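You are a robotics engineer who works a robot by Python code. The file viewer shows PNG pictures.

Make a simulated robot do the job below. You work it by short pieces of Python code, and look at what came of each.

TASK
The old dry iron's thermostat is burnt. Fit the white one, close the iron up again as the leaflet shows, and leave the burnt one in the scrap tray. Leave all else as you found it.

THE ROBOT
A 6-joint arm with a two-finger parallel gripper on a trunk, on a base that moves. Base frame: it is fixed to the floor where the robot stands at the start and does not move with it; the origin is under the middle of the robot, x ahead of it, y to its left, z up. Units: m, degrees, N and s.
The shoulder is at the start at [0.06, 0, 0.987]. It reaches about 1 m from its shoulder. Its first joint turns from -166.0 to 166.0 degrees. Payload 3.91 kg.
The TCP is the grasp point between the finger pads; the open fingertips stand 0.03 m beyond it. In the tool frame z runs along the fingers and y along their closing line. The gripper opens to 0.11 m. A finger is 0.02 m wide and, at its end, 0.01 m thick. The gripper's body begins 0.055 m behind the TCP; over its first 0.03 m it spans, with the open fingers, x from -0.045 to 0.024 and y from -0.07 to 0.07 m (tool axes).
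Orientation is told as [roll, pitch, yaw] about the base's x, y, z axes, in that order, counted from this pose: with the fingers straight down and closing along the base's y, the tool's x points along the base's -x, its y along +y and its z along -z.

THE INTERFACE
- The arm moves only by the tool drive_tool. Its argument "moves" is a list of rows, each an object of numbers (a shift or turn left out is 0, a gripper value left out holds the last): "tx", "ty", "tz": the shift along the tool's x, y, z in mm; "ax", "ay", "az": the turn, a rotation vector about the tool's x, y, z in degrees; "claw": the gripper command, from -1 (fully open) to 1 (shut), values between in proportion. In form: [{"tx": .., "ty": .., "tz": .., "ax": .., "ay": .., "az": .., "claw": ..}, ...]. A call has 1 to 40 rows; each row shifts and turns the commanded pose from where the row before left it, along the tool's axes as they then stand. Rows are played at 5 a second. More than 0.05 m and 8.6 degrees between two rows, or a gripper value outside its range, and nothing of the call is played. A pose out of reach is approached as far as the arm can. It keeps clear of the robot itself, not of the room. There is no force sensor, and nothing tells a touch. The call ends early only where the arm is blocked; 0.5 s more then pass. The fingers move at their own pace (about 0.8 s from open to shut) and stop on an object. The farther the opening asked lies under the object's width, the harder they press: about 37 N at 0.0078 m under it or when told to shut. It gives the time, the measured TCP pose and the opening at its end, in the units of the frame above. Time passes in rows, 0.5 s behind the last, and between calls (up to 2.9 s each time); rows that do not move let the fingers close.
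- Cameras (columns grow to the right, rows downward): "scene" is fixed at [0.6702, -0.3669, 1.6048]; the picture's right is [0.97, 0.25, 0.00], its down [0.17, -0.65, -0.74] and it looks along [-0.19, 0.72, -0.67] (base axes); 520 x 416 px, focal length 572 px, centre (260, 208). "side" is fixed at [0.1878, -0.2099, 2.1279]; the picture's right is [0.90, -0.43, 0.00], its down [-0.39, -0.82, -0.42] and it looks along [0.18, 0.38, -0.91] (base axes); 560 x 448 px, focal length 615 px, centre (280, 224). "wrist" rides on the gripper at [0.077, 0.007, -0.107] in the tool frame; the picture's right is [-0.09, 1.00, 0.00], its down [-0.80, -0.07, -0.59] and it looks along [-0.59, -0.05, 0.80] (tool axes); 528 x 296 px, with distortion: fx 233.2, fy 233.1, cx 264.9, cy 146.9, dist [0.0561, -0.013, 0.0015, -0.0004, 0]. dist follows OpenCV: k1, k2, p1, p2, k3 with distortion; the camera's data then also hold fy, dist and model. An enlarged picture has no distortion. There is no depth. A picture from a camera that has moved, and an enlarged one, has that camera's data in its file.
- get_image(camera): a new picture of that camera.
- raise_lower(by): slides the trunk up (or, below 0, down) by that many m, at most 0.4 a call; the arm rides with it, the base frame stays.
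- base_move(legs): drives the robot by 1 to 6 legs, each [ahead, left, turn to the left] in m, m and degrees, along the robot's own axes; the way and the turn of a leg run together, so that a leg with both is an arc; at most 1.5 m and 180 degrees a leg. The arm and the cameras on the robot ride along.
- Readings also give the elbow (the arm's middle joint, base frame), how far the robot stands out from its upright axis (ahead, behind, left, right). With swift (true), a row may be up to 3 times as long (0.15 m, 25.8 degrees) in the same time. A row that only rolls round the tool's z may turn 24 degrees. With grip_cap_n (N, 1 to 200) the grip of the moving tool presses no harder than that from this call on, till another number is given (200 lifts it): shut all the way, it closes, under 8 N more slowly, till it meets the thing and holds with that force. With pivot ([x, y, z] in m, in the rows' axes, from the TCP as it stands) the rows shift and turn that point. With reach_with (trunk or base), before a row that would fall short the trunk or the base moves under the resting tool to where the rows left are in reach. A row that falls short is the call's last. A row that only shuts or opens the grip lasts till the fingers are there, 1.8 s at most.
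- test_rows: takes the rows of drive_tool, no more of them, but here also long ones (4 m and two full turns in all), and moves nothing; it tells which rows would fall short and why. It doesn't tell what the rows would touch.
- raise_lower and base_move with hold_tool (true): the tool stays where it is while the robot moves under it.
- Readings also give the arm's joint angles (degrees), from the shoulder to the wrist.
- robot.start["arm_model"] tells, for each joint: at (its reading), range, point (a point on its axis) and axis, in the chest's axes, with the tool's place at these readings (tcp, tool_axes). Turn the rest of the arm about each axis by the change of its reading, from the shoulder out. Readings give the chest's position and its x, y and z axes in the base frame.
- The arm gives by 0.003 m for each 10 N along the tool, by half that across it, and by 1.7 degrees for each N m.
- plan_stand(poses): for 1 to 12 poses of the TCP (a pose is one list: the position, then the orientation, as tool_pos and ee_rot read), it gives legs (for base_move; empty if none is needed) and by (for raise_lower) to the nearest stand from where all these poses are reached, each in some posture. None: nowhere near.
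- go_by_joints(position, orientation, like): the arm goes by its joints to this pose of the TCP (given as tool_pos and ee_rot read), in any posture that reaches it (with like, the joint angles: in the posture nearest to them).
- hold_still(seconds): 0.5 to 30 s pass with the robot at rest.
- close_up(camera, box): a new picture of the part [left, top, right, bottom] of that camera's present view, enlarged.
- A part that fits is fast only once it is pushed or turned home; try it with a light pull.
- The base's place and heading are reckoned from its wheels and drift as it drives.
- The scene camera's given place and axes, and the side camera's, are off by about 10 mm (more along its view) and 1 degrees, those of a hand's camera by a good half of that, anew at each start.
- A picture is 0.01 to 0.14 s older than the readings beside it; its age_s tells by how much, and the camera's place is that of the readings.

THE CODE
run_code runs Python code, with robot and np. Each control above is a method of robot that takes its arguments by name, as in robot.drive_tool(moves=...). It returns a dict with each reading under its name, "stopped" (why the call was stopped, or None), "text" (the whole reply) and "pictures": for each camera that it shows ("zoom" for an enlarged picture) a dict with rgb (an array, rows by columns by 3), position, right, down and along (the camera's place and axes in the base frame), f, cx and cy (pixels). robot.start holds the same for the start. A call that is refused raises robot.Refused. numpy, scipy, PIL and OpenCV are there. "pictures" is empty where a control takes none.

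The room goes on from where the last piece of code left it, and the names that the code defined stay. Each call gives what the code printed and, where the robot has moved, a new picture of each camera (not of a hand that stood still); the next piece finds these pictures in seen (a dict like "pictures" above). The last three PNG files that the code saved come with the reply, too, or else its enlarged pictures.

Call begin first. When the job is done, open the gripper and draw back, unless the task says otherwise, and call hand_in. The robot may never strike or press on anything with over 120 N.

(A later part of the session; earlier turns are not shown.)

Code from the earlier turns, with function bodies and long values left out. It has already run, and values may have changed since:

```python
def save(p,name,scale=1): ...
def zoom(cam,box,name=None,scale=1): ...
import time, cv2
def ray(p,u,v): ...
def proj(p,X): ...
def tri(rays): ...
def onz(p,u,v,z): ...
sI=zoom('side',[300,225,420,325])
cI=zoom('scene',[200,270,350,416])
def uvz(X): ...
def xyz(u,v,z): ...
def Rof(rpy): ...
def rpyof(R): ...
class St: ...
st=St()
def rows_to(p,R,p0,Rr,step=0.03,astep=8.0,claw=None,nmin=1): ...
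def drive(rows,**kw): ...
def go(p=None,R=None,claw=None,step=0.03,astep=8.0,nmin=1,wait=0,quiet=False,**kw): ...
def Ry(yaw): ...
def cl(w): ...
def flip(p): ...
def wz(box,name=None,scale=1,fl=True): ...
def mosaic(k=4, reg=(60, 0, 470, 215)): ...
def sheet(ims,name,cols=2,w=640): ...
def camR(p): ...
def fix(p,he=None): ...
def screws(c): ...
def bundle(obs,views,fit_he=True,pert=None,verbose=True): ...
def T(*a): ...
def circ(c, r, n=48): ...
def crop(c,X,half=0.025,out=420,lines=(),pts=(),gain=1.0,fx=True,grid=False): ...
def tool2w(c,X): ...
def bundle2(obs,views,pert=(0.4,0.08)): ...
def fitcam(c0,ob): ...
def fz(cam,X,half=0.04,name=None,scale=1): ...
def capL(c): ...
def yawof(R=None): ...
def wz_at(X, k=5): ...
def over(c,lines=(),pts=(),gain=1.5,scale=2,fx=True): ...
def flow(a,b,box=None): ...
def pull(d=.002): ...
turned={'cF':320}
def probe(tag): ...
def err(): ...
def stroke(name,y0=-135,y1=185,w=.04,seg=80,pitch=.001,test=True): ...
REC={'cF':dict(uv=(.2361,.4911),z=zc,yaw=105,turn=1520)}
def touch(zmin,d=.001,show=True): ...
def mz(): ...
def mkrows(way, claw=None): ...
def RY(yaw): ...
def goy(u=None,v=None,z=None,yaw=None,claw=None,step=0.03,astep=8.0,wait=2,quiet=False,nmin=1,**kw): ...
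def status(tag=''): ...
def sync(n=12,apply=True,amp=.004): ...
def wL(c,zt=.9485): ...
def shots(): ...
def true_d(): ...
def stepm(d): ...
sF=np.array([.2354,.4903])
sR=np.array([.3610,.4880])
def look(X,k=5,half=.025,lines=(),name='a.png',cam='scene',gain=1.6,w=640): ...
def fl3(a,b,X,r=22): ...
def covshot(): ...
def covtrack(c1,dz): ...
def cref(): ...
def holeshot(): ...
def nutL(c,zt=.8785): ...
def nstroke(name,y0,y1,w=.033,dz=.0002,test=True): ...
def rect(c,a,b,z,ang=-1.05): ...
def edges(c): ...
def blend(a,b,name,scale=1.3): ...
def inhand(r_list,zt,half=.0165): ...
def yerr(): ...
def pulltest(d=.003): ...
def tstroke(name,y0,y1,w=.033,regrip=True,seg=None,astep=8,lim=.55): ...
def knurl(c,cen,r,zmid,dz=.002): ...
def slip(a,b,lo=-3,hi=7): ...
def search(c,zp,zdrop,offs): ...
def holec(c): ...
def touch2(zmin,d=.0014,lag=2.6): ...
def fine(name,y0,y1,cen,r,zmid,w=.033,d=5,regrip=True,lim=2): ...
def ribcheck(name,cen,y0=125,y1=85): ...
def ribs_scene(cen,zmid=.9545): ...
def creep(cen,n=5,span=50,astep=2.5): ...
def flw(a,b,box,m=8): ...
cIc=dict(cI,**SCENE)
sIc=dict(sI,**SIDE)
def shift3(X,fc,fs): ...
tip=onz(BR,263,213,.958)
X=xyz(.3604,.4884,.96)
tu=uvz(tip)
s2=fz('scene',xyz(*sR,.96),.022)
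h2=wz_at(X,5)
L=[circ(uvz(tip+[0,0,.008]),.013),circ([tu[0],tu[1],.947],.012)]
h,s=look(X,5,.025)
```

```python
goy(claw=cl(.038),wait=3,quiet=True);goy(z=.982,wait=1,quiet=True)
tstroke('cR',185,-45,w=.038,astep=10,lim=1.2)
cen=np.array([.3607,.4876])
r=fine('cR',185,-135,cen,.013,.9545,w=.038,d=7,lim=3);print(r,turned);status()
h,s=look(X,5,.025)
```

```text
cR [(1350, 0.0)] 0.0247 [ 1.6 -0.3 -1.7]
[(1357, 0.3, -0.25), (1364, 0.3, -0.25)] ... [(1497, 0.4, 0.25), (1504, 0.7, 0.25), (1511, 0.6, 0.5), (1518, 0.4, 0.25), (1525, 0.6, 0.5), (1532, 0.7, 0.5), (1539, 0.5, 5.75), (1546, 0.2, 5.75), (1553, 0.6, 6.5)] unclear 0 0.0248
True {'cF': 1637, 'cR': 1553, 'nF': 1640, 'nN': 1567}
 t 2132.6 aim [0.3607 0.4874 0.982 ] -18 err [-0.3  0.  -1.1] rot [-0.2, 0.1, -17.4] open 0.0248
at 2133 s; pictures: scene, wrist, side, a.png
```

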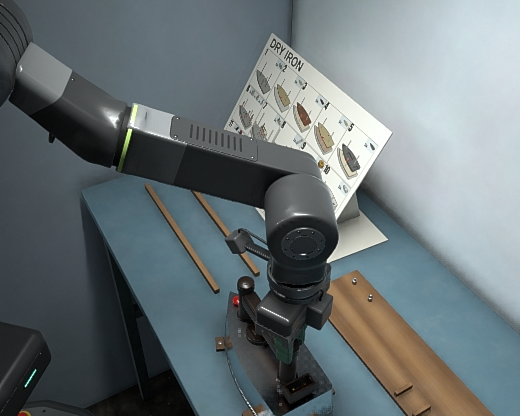

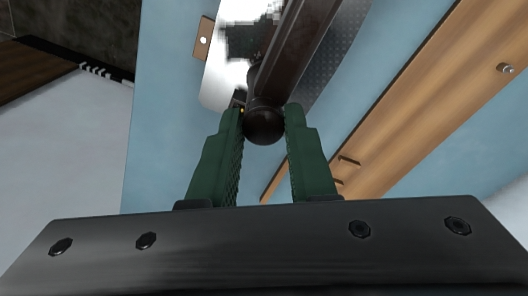

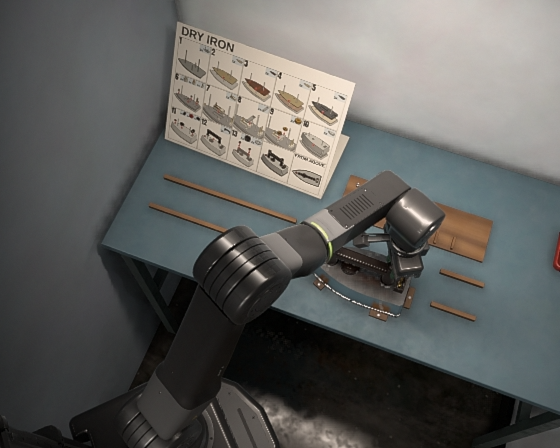

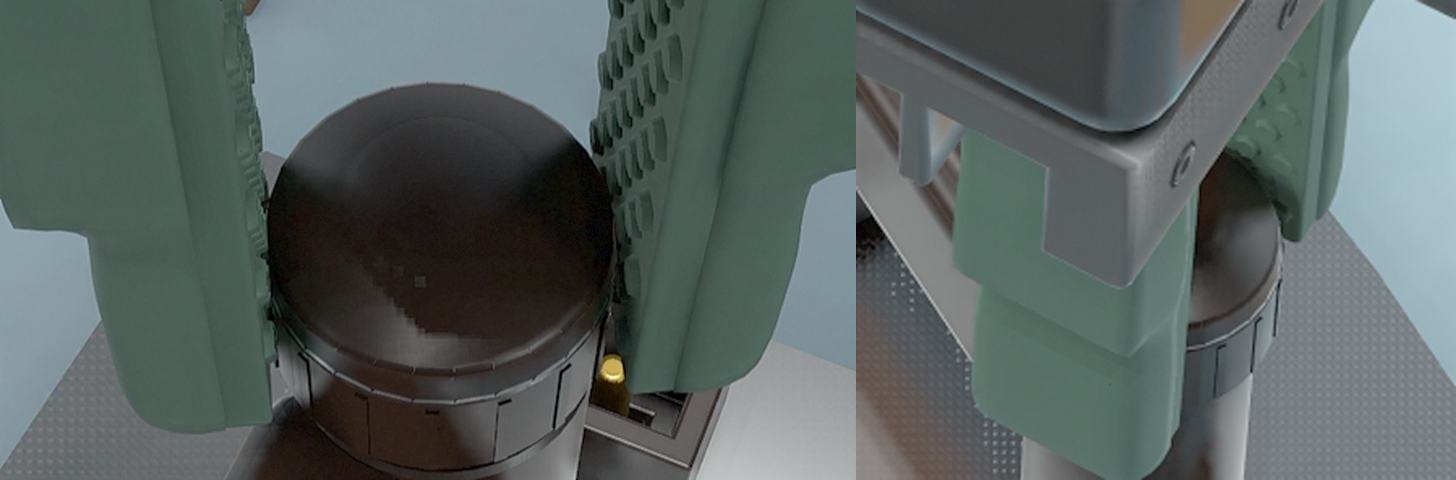

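```python
goy(claw=cl(.04),wait=4)
goy(z=1.06,step=.02)
pa=uvz(np.array([.44,-.238,1.10]));print(pa)
goy(pa[0],pa[1],1.10,0)
cN=zoom('scene',[200,270,350,416]);sN=zoom('side',[300,225,420,325])
sheet([over(cI,fx=False),over(cN,fx=False),over(sI,fx=False),over(sN,fx=False)],'a.png',2,700)
```

```text
t 2134.9 aim [0.3607 0.4874 0.982 ] -18 err [-0.4  1.   0.8] rot [0.2, -0.4, -17.9] open 0.0398
 t 2136.4 aim [0.3607 0.4874 1.06  ] -18 err [1.4 0.4 0.7] rot [0.2, -0.4, -17.9] open 0.0398
[0.4794 0.1428 1.1   ]
 t 2140.2 aim [0.4794 0.1428 1.1   ] 0 err [ 0.3  1.1 -1.6] rot [0.2, 0.2, 0.2] open 0.0398
at 2140 s; pictures: scene, wrist, side, a.png
```

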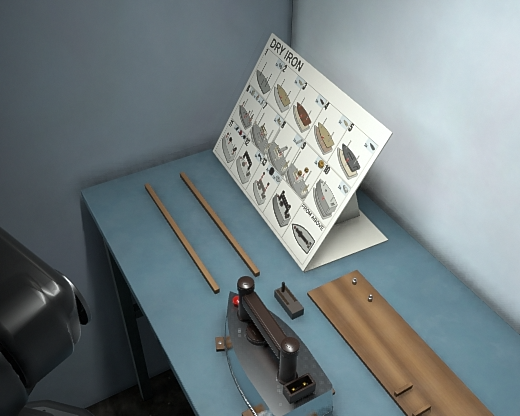

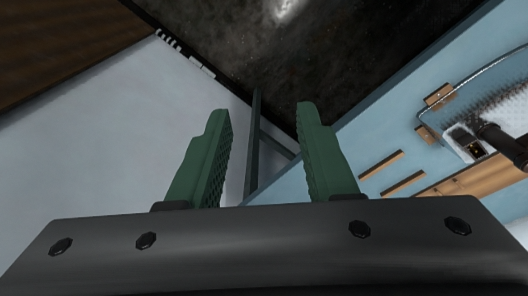

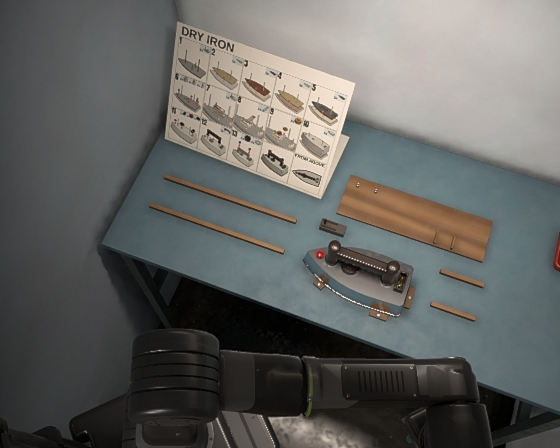

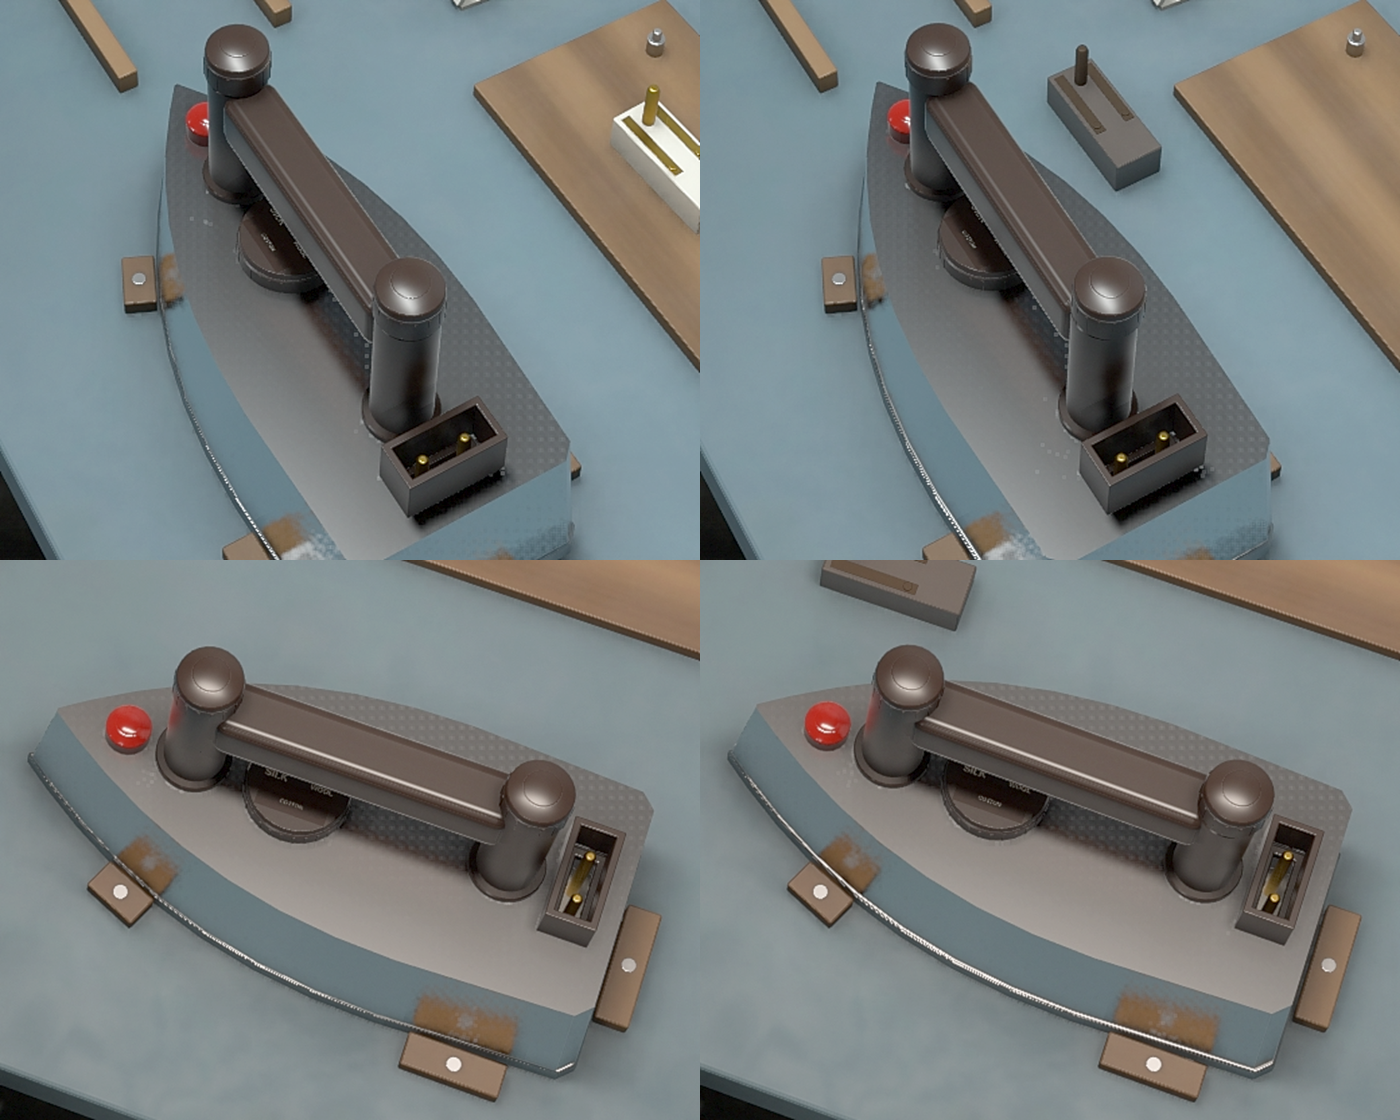

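```python
def bx(c,X,h):
    a,b=proj(c,X);return (int(a-h),int(b-h),int(a+h),int(b+h))
for n,Xq,hc,hs in [('capR',xyz(*sR,.964),30,28),('capF',xyz(*sF,.964),26,30),('socket',xyz(.392,.488,.895),40,35),('lens',xyz(.208,.49,.889),14,22)]:
    try:
        bc=bx(cIc,Xq,hc);bs=bx(sIc,Xq,hs);bc=tuple(max(9,t) for t in bc)
        fc=flw(cI,cN,bc);fs=flw(sI,sN,bs);print(n,bc,bs,fc,fs,shift3(Xq,np.array(fc[:2]),np.array(fs[:2])))
    except Exception as e: print(n,repr(e))
a=zoom('side',[165,20,360,200]);save(a,'b.png',2)
print(REC['th'])
```

```text
capR (274, 180, 334, 240) (404, 155, 460, 211) (-0.79, -0.83, 0.95) (-0.99, -0.16, 0.99) (array([-0.45, -0.16,  0.21]), array([-0.01,  0.01,  0.  , -0.01]))
capF (148, 9, 200, 59) (135, 63, 195, 123) (0.63, -0.9, 0.98) (-0.45, -1.32, 0.97) (array([-0.38,  0.58, -0.02]), array([-0.03,  0.02,  0.01, -0.03]))
socket (291, 302, 371, 382) (435, 223, 505, 293) (-0.5, -1.69, 0.92) (-1.85, -0.87, 0.93) (array([-0.92,  0.26, -0.1 ]), array([-0.13,  0.1 ,  0.04, -0.15]))
lens (135, 77, 163, 105) (74, 117, 118, 161) (1.11, -2.01, 0.97) (-1.12, -2.92, 0.99) (array([-0.96,  1.26, -0.01]), array([ 0.02, -0.02, -0.01,  0.02]))
{'uv': (0.2975, 0.4885), 'z': 0.884, 'yaw': 134, 'rest': (0.2099, 0.59, 0.8625, 134)}
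at 2140 s; pictures: b.png
```

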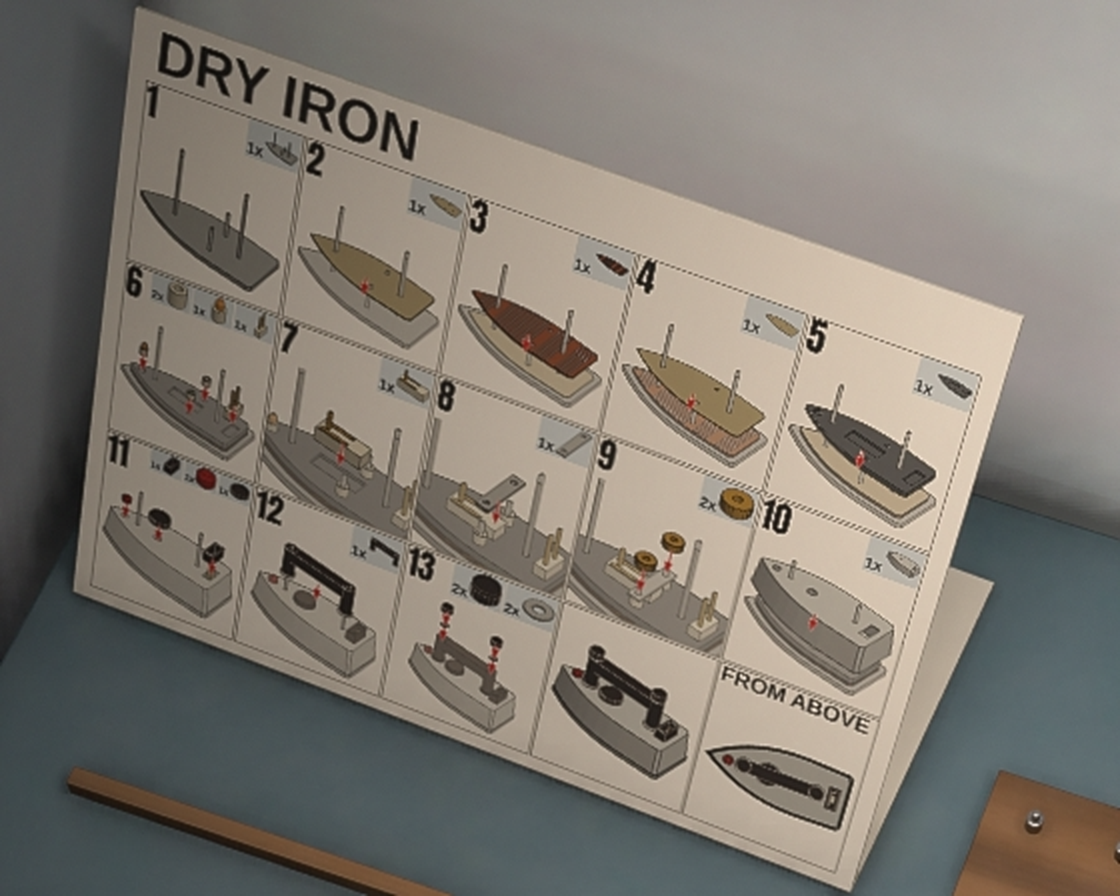

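```python
def cr(c,box,k=7):
    x0,y0,x1,y1=box;im=c['rgb'][y0:y1,x0:x1];im=cv2.resize(im,None,fx=k,fy=k,interpolation=cv2.INTER_CUBIC);return (255*(im/255.)**(1/1.8)).astype(np.uint8)
bR=(259,180,349,270);bF=(132,8,222,98)
sheet([cr(cI,bR),cr(cN,bR),cr(cI,bF),cr(cN,bF)],'a.png',2,630)
for n,bc,bs,Xq in [('capRtop',(278,186,332,236),(408,158,460,210),xyz(*sR,.964)),('postRfoot',(266,288,330,328),(372,236,440,275),xyz(*sR,.89)),('bar',(195,100,260,190),(260,120,380,200),xyz(.3,.489,.94))]:
    fc=flw(cI,cN,bc);fs=flw(sI,sN,bs);print(n,fc,fs,shift3(Xq,np.array(fc[:2]),np.array(fs[:2])))
zr=fz('scene',xyz(*sR,.955),.022);zf=fz('scene',xyz(*sF,.955),.022)
sheet([over(zr,fx=False,gain=1.9),over(zf,fx=False,gain=1.9)],'b.png',2,700)
```

```text
capRtop (-0.81, -0.81, 0.97) (-0.97, -0.16, 0.99) (array([-0.44, -0.17,  0.22]), array([ 0.01, -0.01, -0.  ,  0.01]))
postRfoot (-2.47, -0.98, 0.95) (-2.7, 0.55, 0.97) (array([-1.13, -0.7 , -0.07]), array([ 0.06, -0.04, -0.02,  0.07]))
bar (-1.13, -2.84, 0.95) (0.32, -0.11, 0.93) (array([ 0.08, -0.98,  2.83]), array([-0.28,  0.22,  0.1 , -0.32]))
at 2140 s; pictures: a.png, b.png
```

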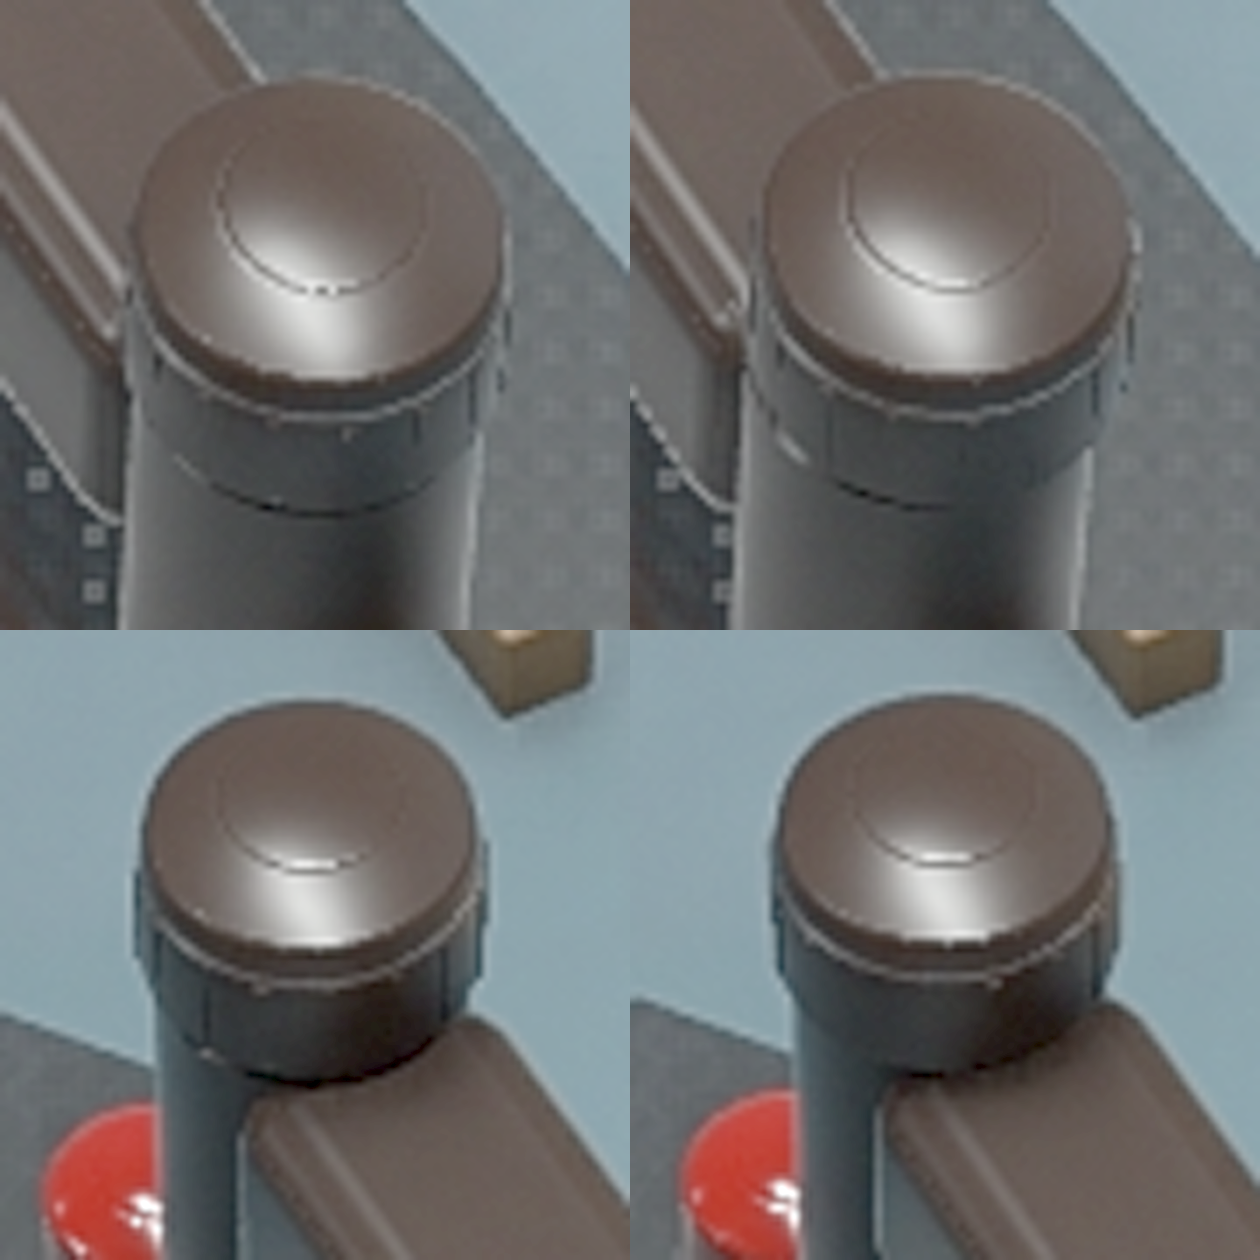

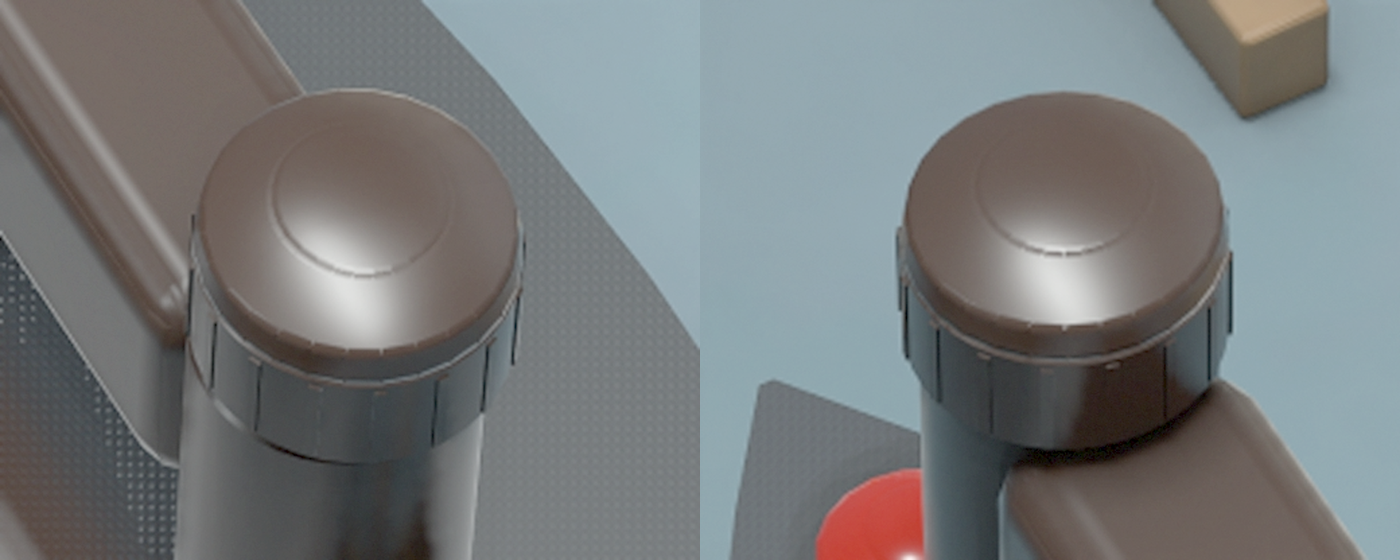

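```python
def mflow(a,b,cen,r,m=6):
    # masked sub-pixel shift, disc region
    A=cv2.GaussianBlur(np.sqrt(a['rgb'].astype(np.float32).mean(2)),(0,0),.8);B=cv2.GaussianBlur(np.sqrt(b['rgb'].astype(np.float32).mean(2)),(0,0),.8)
    from scipy.ndimage import map_coordinates
    from scipy.optimize import minimize
    yy,xx=np.mgrid[0:A.shape[0],0:A.shape[1]];M=((xx-cen[0])/r[0])**2+((yy-cen[1])/r[1])**2<1;x,y=xx[M],yy[M];va=A[M];va=(va-va.mean())/va.std()
    from scipy.ndimage import spline_filter
    Bs=spline_filter(B)
    def f(d):
        vb=map_coordinates(Bs,[y+d[1],x+d[0]],prefilter=False);return -np.mean(va*(vb-vb.mean())/vb.std())
    r_=minimize(f,[0,0],method='Nelder-Mead',options=dict(initial_simplex=[[0,0],[1,0],[0,1]],xatol=.003));return np.round(r_.x,2),round(-r_.fun,3)
def meas(cN,sN):
  for n,cc,rc,cs,rs,Xq in [('domeR',(304,212),(24,21),(433,186),(22,21),xyz(*sR,.965)),('domeF',(176,36),(21,17),(168,93),(22,21),xyz(*sF,.965)),('block',(103,211),(14,22),(96,265),(20,20),xyz(.25,.44,.83)),('lens',(148,90),(9,14),(103,135),(18,18),xyz(.208,.49,.889))]:
    fc=mflow(cI,cN,cc,rc);fs=mflow(sI,sN,cs,rs);print(n,fc,fs,shift3(Xq,fc[0],fs[0]))
meas(cN,sN)
for i in range(2):
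    print();meas(zoom('scene',[200,270,350,416]),zoom('side',[300,225,420,325]))
sheet([cr(sI,(390,145,480,235)),cr(sN,(390,145,480,235)),cr(sI,(125,55,215,145)),cr(sN,(125,55,215,145))],'a.png',2,500)
```

```text
domeR (array([-0.56, -0.51]), np.float64(1.0)) (array([-1.04, -0.19]), np.float64(1.0)) (array([-0.45, -0.  , -0.14]), array([ 0., -0., -0.,  0.]))
domeF (array([ 0.62, -0.86]), np.float64(0.999)) (array([-0.53, -1.37]), np.float64(1.0)) (array([-0.43,  0.61, -0.1 ]), array([-0.,  0.,  0., -0.]))
block (array([ 0.02, -0.01]), np.float64(0.999)) (array([ 0.08, -0.04]), np.float64(0.937)) (array([0.03, 0.  , 0.06]), array([ 0.01, -0.01, -0.  ,  0.01]))
lens (array([ 1.13, -1.96]), np.float64(0.99)) (array([-1.08, -2.9 ]), np.float64(0.995)) (array([-0.94,  1.26, -0.03]), array([ 0.02, -0.02, -0.01,  0.03]))

domeR (array([-0.56, -0.52]), np.float64(1.0)) (array([-1.04, -0.2 ]), np.float64(1.0)) (array([-0.45, -0.  , -0.14]), array([ 0.01, -0.  , -0.  ,  0.01]))
domeF (array([ 0.62, -0.86]), np.float64(0.999)) (array([-0.53, -1.36]), np.float64(1.0)) (array([-0.43,  0.61, -0.1 ]), array([-0.01,  0.01,  0.  , -0.01]))
block (array([ 0.02, -0.  ]), np.float64(0.999)) (array([ 0.08, -0.04]), np.float64(0.938)) (array([0.03, 0.01, 0.05]), array([ 0.02, -0.01, -0.  ,  0.02]))
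lens (array([ 1.13, -1.95]), np.float64(0.991)) (array([-1.08, -2.9 ]), np.float64(0.995)) (array([-0.94,  1.27, -0.04]), array([ 0.03, -0.02, -0.01,  0.03]))

domeR (array([-0.56, -0.51]), np.float64(1.0)) (array([-1.05, -0.19]), np.float64(1.0)) (array([-0.46, -0.  , -0.15]), array([ 0., -0., -0.,  0.]))
domeF (array([ 0.61, -0.86]), np.float64(0.999)) (array([-0.54, -1.37]), np.float64(1.0)) (array([-0.43,  0.61, -0.1 ]), array([-0.,  0.,  0., -0.]))
block (array([ 0.02, -0.01]), np.float64(0.999)) (array([ 0.08, -0.04]), np.float64(0.937)) (array([0.03, 0.  , 0.06]), array([ 0.01, -0.01, -0.  ,  0.01]))
lens (array([ 1.13, -1.95]), np.float64(0.99)) (array([-1.08, -2.91]), np.float64(0.995)) (array([-0.94,  1.27, -0.04]), array([ 0.03, -0.02, -0.01,  0.03]))
at 2140 s; pictures: a.png
```

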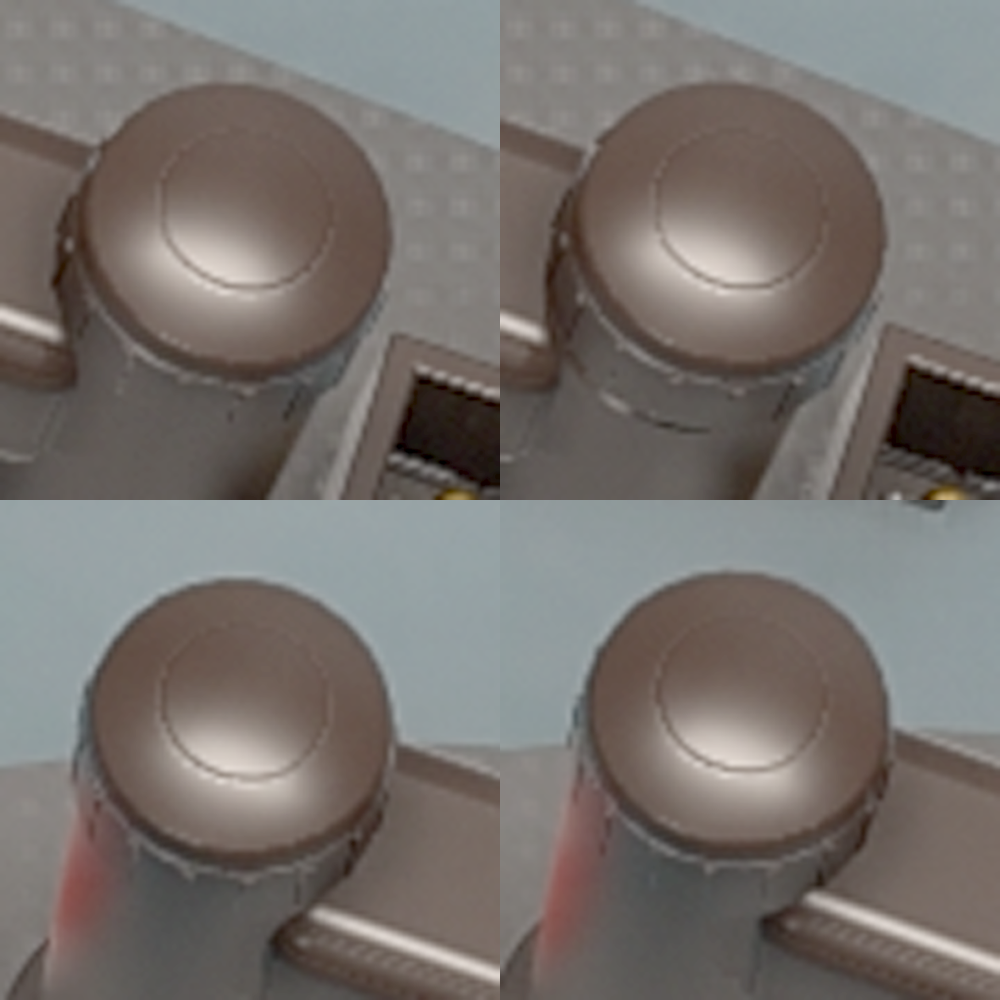

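```python
goy(claw=-1,wait=4)
fl={}
for y in (-45,-110):
    goy(yaw=y,astep=15,wait=2);fl[y]=mosaic(1,[0,0,528,296]) if False else wz([0,0,528,296])
sheet([over(fl[y],gain=2) for y in fl],'a.png',1,1056)
print({k:st.last[k] for k in st.last if k not in('pictures','text')})
```

```text
 t 2142.0 aim [0.4794 0.1428 1.1   ] 0 err [-1.   1.5 -1.3] rot [0.3, 0.3, 0.2] open 0.1099
 t 2143.1 aim [0.4794 0.1428 1.1   ] -45 err [-1.1  0.3 -1.7] rot [0.5, 0.3, -44.9] open 0.1099
 t 2144.9 aim [0.4794 0.1428 1.1   ] -110 err [ 1.1  1.  -1.5] rot [-0.2, 0.3, -109.8] open 0.1099
{'stopped': None, 'time': 2144.9, 'tool_pos': [0.4415, -0.2381, 1.0985], 'ee_rot': [-0.2, 0.3, -109.8], 'opening': 0.1099, 'joint angles': [23.8, 19.4, 0.0, 79.5, 0.3, 81.3, 85.9], 'elbow': [0.1457, -0.0391, 1.4108], "joints allow a turn about the tool's z of": [80.0, -250.0], 'trunk travel left (down, up)': [-0.402, 0.138], 'robot x, y, heading': [0.002, 0.0004, -0.1], 'stands out': [0.512, 0.28, 0.28, 0.287], 'chest position': [0.0011, -0.001, 0.9865], 'chest axes': [[1.0, 0.0, -0.0006], [0.0, 1.0, 0.0006], [0.0006, -0.0006, 1.0]]}
at 2145 s; pictures: scene, wrist, side, a.png
```

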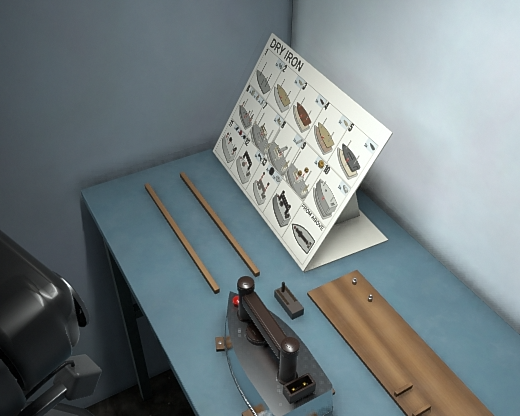

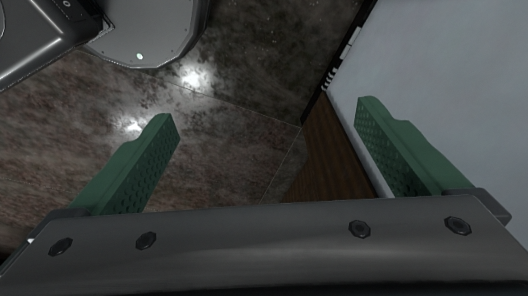

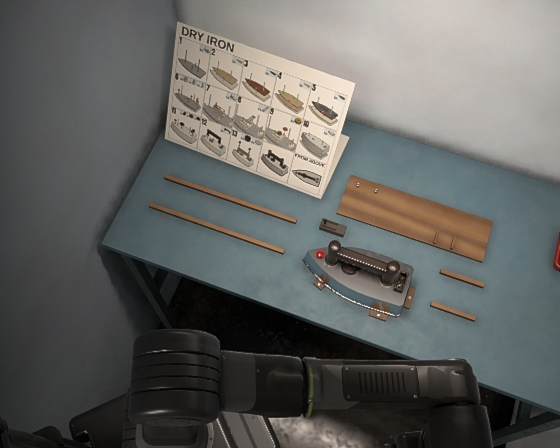

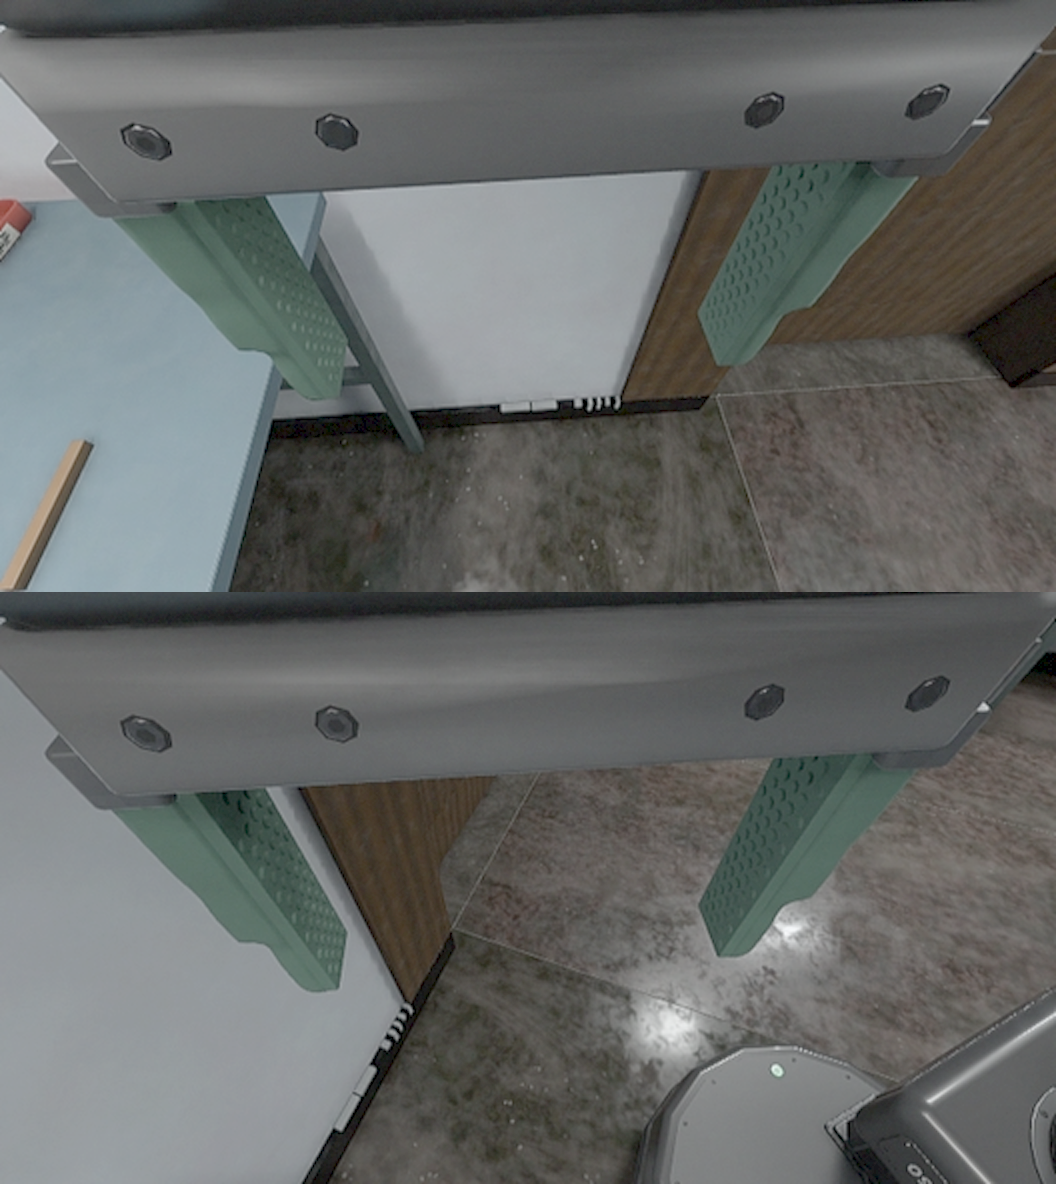

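```python
q=fix(fl[-45])
for n,(x,y) in dict(leg=(418,452),wall1=(280,440),wall2=(500,420),wall3=(705,408),wall4=(900,338)).items(): print(n,np.round(uvz(onz(q,x/2,y/2,0)),3))
for n,(x,y) in dict(edge1=(215,590),edge2=(275,365),corner=(322,195)).items(): print(n,np.round(uvz(onz(q,x/2,y/2,.822)),3))
goy(yaw=0,astep=15,wait=1,quiet=True)
goy(.60,.52,1.06,0);t1=mosaic(3,(60,0,470,215))
goy(.66,.44,1.06,25);t2=mosaic(3,(60,0,470,215))
save(over(t1,scale=1),'a.png');save(over(t2,scale=1),'b.png')
```

```text
leg [0.839 0.378 0.   ]
wall1 [0.902 0.73  0.   ]
wall2 [0.904 0.167 0.   ]
wall3 [ 0.888 -0.382  0.   ]
wall4 [ 1.051 -1.03   0.   ]
edge1 [0.46  0.353 0.822]
edge2 [0.631 0.351 0.822]
corner [0.856 0.347 0.822]
 t 2150.8 aim [0.6  0.52 1.06] 0 err [-0.   1.6 -0.3] rot [0.3, 0.2, -0.1] open 0.1099
 t 2152.6 aim [0.66 0.44 1.06] 25 err [ 0.4 -1.8 -0.8] rot [0.3, -0.2, 25.2] open 0.1099
at 2153 s; pictures: scene, wrist, side, a.png, b.png
```

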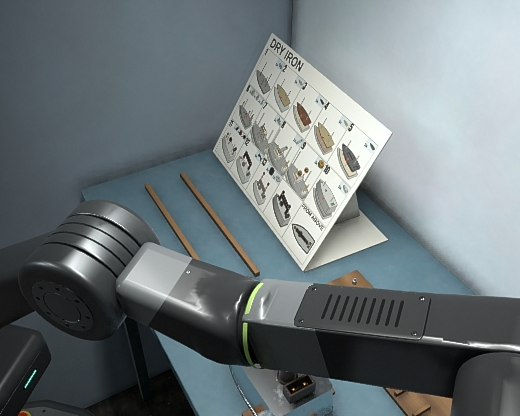

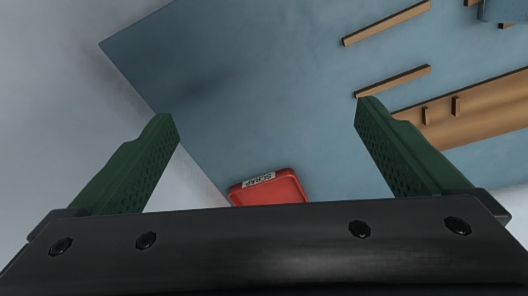

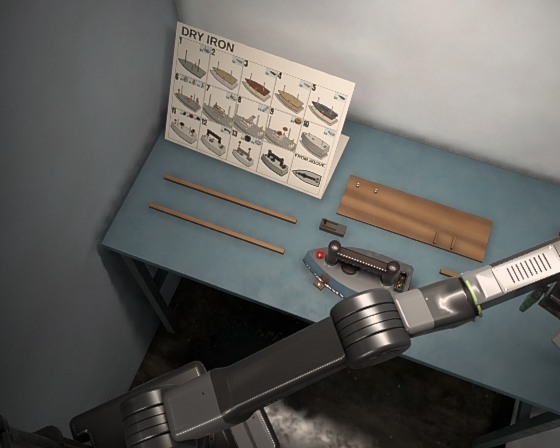

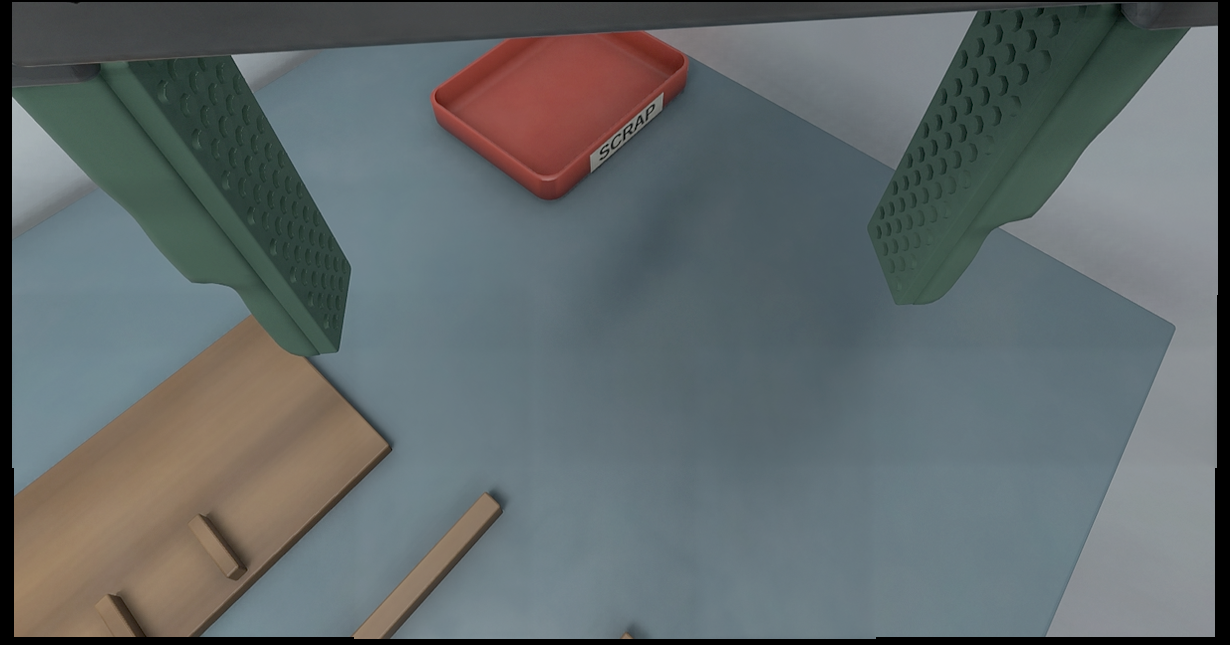

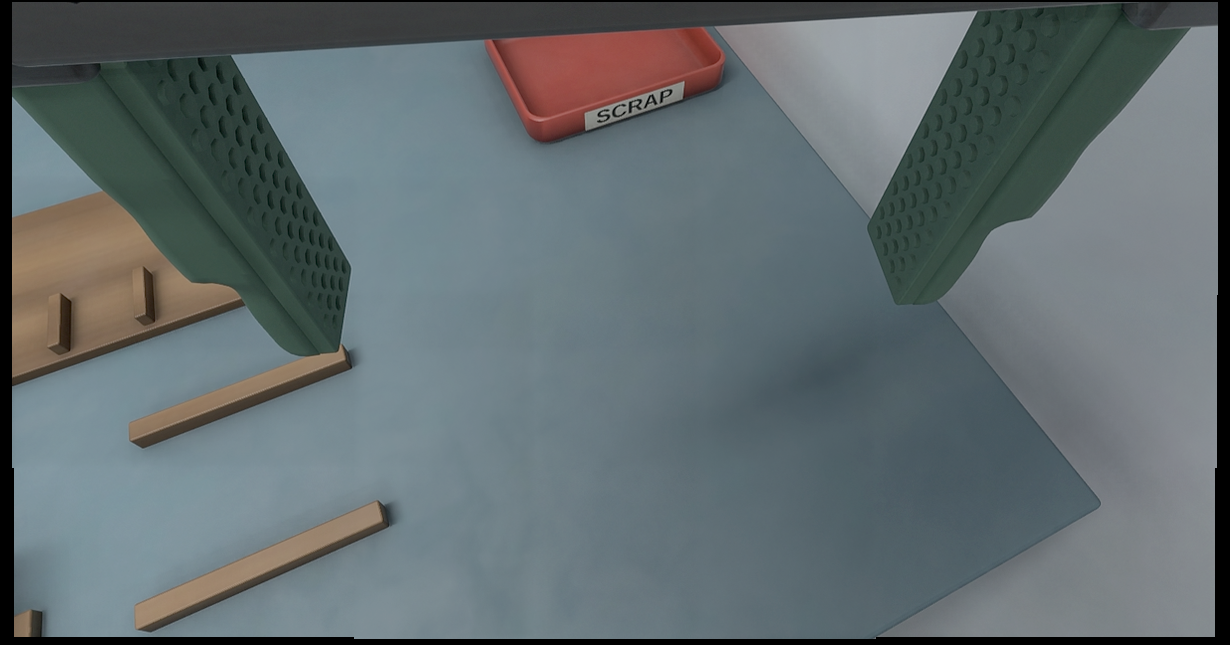

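```python
print('label TL',T((t1,591,155),(t2,585,113)));print('label BL',T((t1,591,171),(t2,585,131)));print('label TR',T((t1,664,93),(t2,685,82)));print('label BR',T((t1,662,110),(t2,683,99)))
print('table corner',T((t1,1175,326),(t2,1100,503)))
q=fix(t1)
for n,(x,y) in dict(FL=(548,181),BL=(433,97),FR=(688,62),back=(500,43),right=(645,33)).items(): print(n,np.round(uvz(onz(q,x,y,.844)),4))
print('foot',np.round(uvz(onz(q,550,198,.822)),4))
print(robot.plan_stand(poses=[[*xyz(.775,.765,.865).tolist(),0,0,134],[*xyz(.775,.765,1.0).tolist(),0,0,134]]))
```

```text
label TL (array([0.7417, 0.6559, 0.847 ]), array([0.01, 0.01]))
label BL (array([0.7415, 0.6562, 0.8315]), array([0.57, 0.57]))
label TR (array([0.8115, 0.6553, 0.8456]), array([0.01, 0.01]))
label BR (array([0.8119, 0.6561, 0.8297]), array([0., 0.]))
table corner (array([0.861 , 0.3553, 0.8257]), array([0.85, 0.85]))
FL [0.7129 0.6637 0.844 ]
BL [0.7164 0.7661 0.844 ]
FR [0.8464 0.6618 0.844 ]
back [0.7801 0.7707 0.844 ]
right [0.8514 0.7019 0.844 ]
foot [0.7161 0.6672 0.822 ]
{'stopped': None, 'text': 'legs: [[0.525, -0.075, 0.0]]\nby: -0.1', 'legs': [[0.525, -0.075, 0.0]], 'by': -0.1, 'pictures': {}}
at 2153 s; pictures: scene, wrist, side
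```

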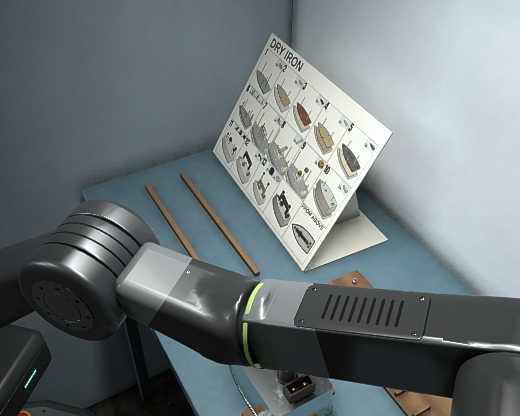

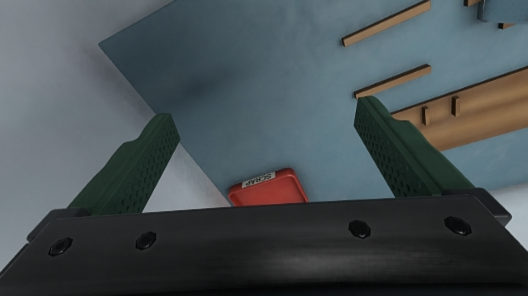

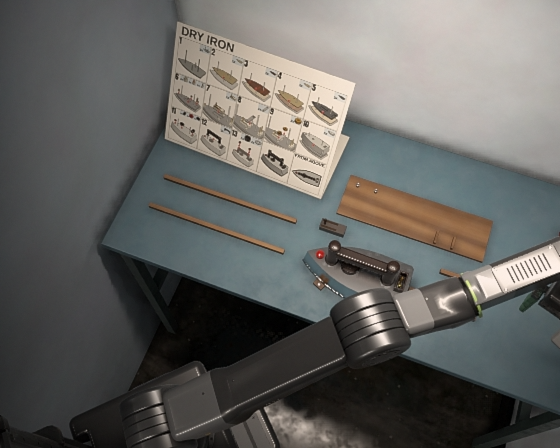

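```python
goy(claw=cl(.036),wait=3,quiet=True)
goy(.40,.56,1.06,90)
goy(.2099,.590,1.03,134)
goy(z=.96,step=.02,wait=3)
Xg=xyz(.2099,.59,1.02)
a=fz('scene',Xg,.14);b=fz('side',Xg,.14)
def box3(z0,z1,hy,x0=-.045,x1=.024):
    L=[]
    for z in (z0,z1): L.append(np.array([st.p+st.R@np.array([x,y,-z]) for x,y in [(x0,-hy),(x1,-hy),(x1,hy),(x0,hy),(x0,-hy)]]))
    return L
sheet([over(a,box3(.055,.105,.07),fx=False,gain=2),over(b,box3(.055,.105,.07),fx=False,gain=2)],'a.png',2,750)
m=mosaic(3,(130,0,400,210));save(over(m,[np.array([xyz(.2099+du,.59+dv,.841) for du,dv in [(-.029,-.0115),(.029,-.0115),(.029,.0115),(-.029,.0115),(-.029,-.0115)]])],scale=1),'b.png')
```

```text
t 2157.7 aim [0.4  0.56 1.06] 90 err [-0.7 -0.8  0.9] rot [-0.2, -0.4, 90.1] open 0.0361
 t 2159.6 aim [0.2099 0.59   1.03  ] 134 err [ 0.5 -0.7  1.9] rot [0.2, -0.1, 134.1] open 0.0361
 t 2161.0 aim [0.2099 0.59   0.96  ] 134 err [-0.4 -1.4  2.7] rot [0.2, -0.1, 134.0] open 0.0361
at 2161 s; pictures: scene, wrist, side, a.png, b.png
```

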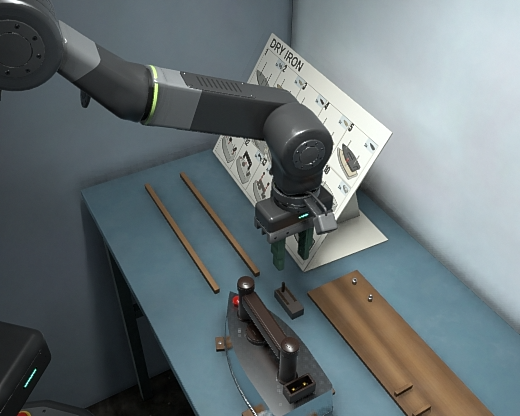

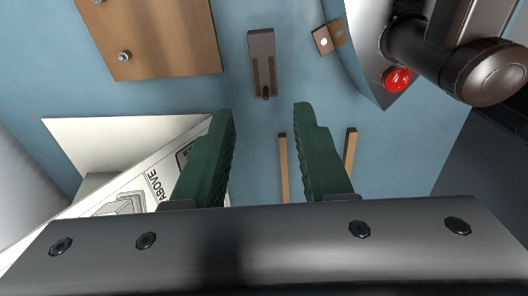

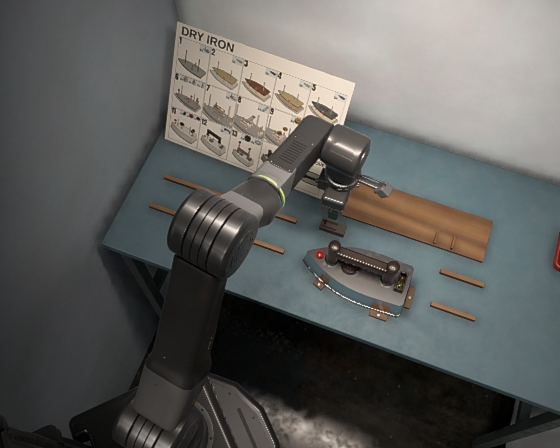

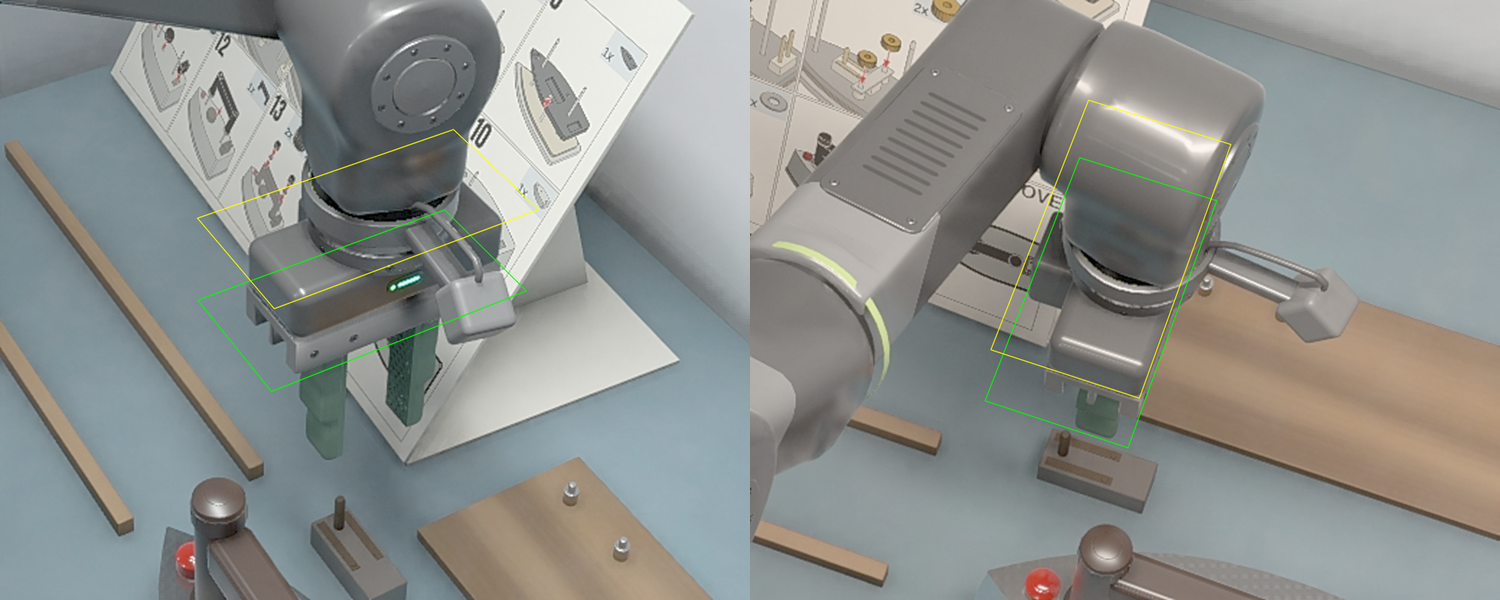

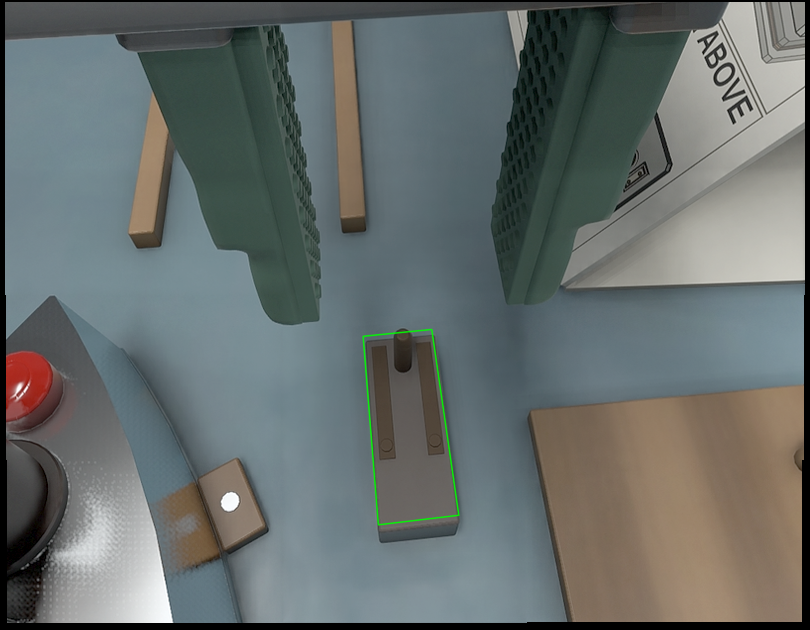

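```python
goy(z=.89,step=.015,wait=2)
goy(z=.8615,step=.007,wait=3)
goy(claw=1,wait=7,grip_cap_n=25)
g0=wz_at(xyz(.2099,.59,.84),3)
goy(z=.875,step=.005,wait=2)
g1=wz_at(xyz(.2099,.59,.84+.0135),3)
goy(z=1.05,step=.02,wait=2)
g2=wz_at(xyz(.2099,.59,.84+.1885),3)
sheet([over(g,gain=1.8) for g in (g0,g1,g2)],'a.png',2,640)
```

```text
t 2162.7 aim [0.2099 0.59   0.89  ] 134 err [-0.8  1.5 -0.5] rot [0.2, -0.1, 134.0] open 0.0361
 t 2164.4 aim [0.2098 0.59   0.8615] 134 err [-1.   0.9 -0.4] rot [0.2, -0.1, 134.0] open 0.0361
 t 2167.0 aim [0.2098 0.59   0.8615] 134 err [-0.9  1.1 -0.1] rot [0.3, -0.1, 134.0] open 0.0233
 t 2168.1 aim [0.2098 0.59   0.875 ] 134 err [-1.2  1.3  0.3] rot [0.2, 0.0, 134.0] open 0.0233
 t 2170.7 aim [0.2098 0.59   1.05  ] 134 err [-2.1  1.8  1.1] rot [0.2, 0.0, 134.0] open 0.0233
at 2171 s; pictures: scene, wrist, side, a.png
```

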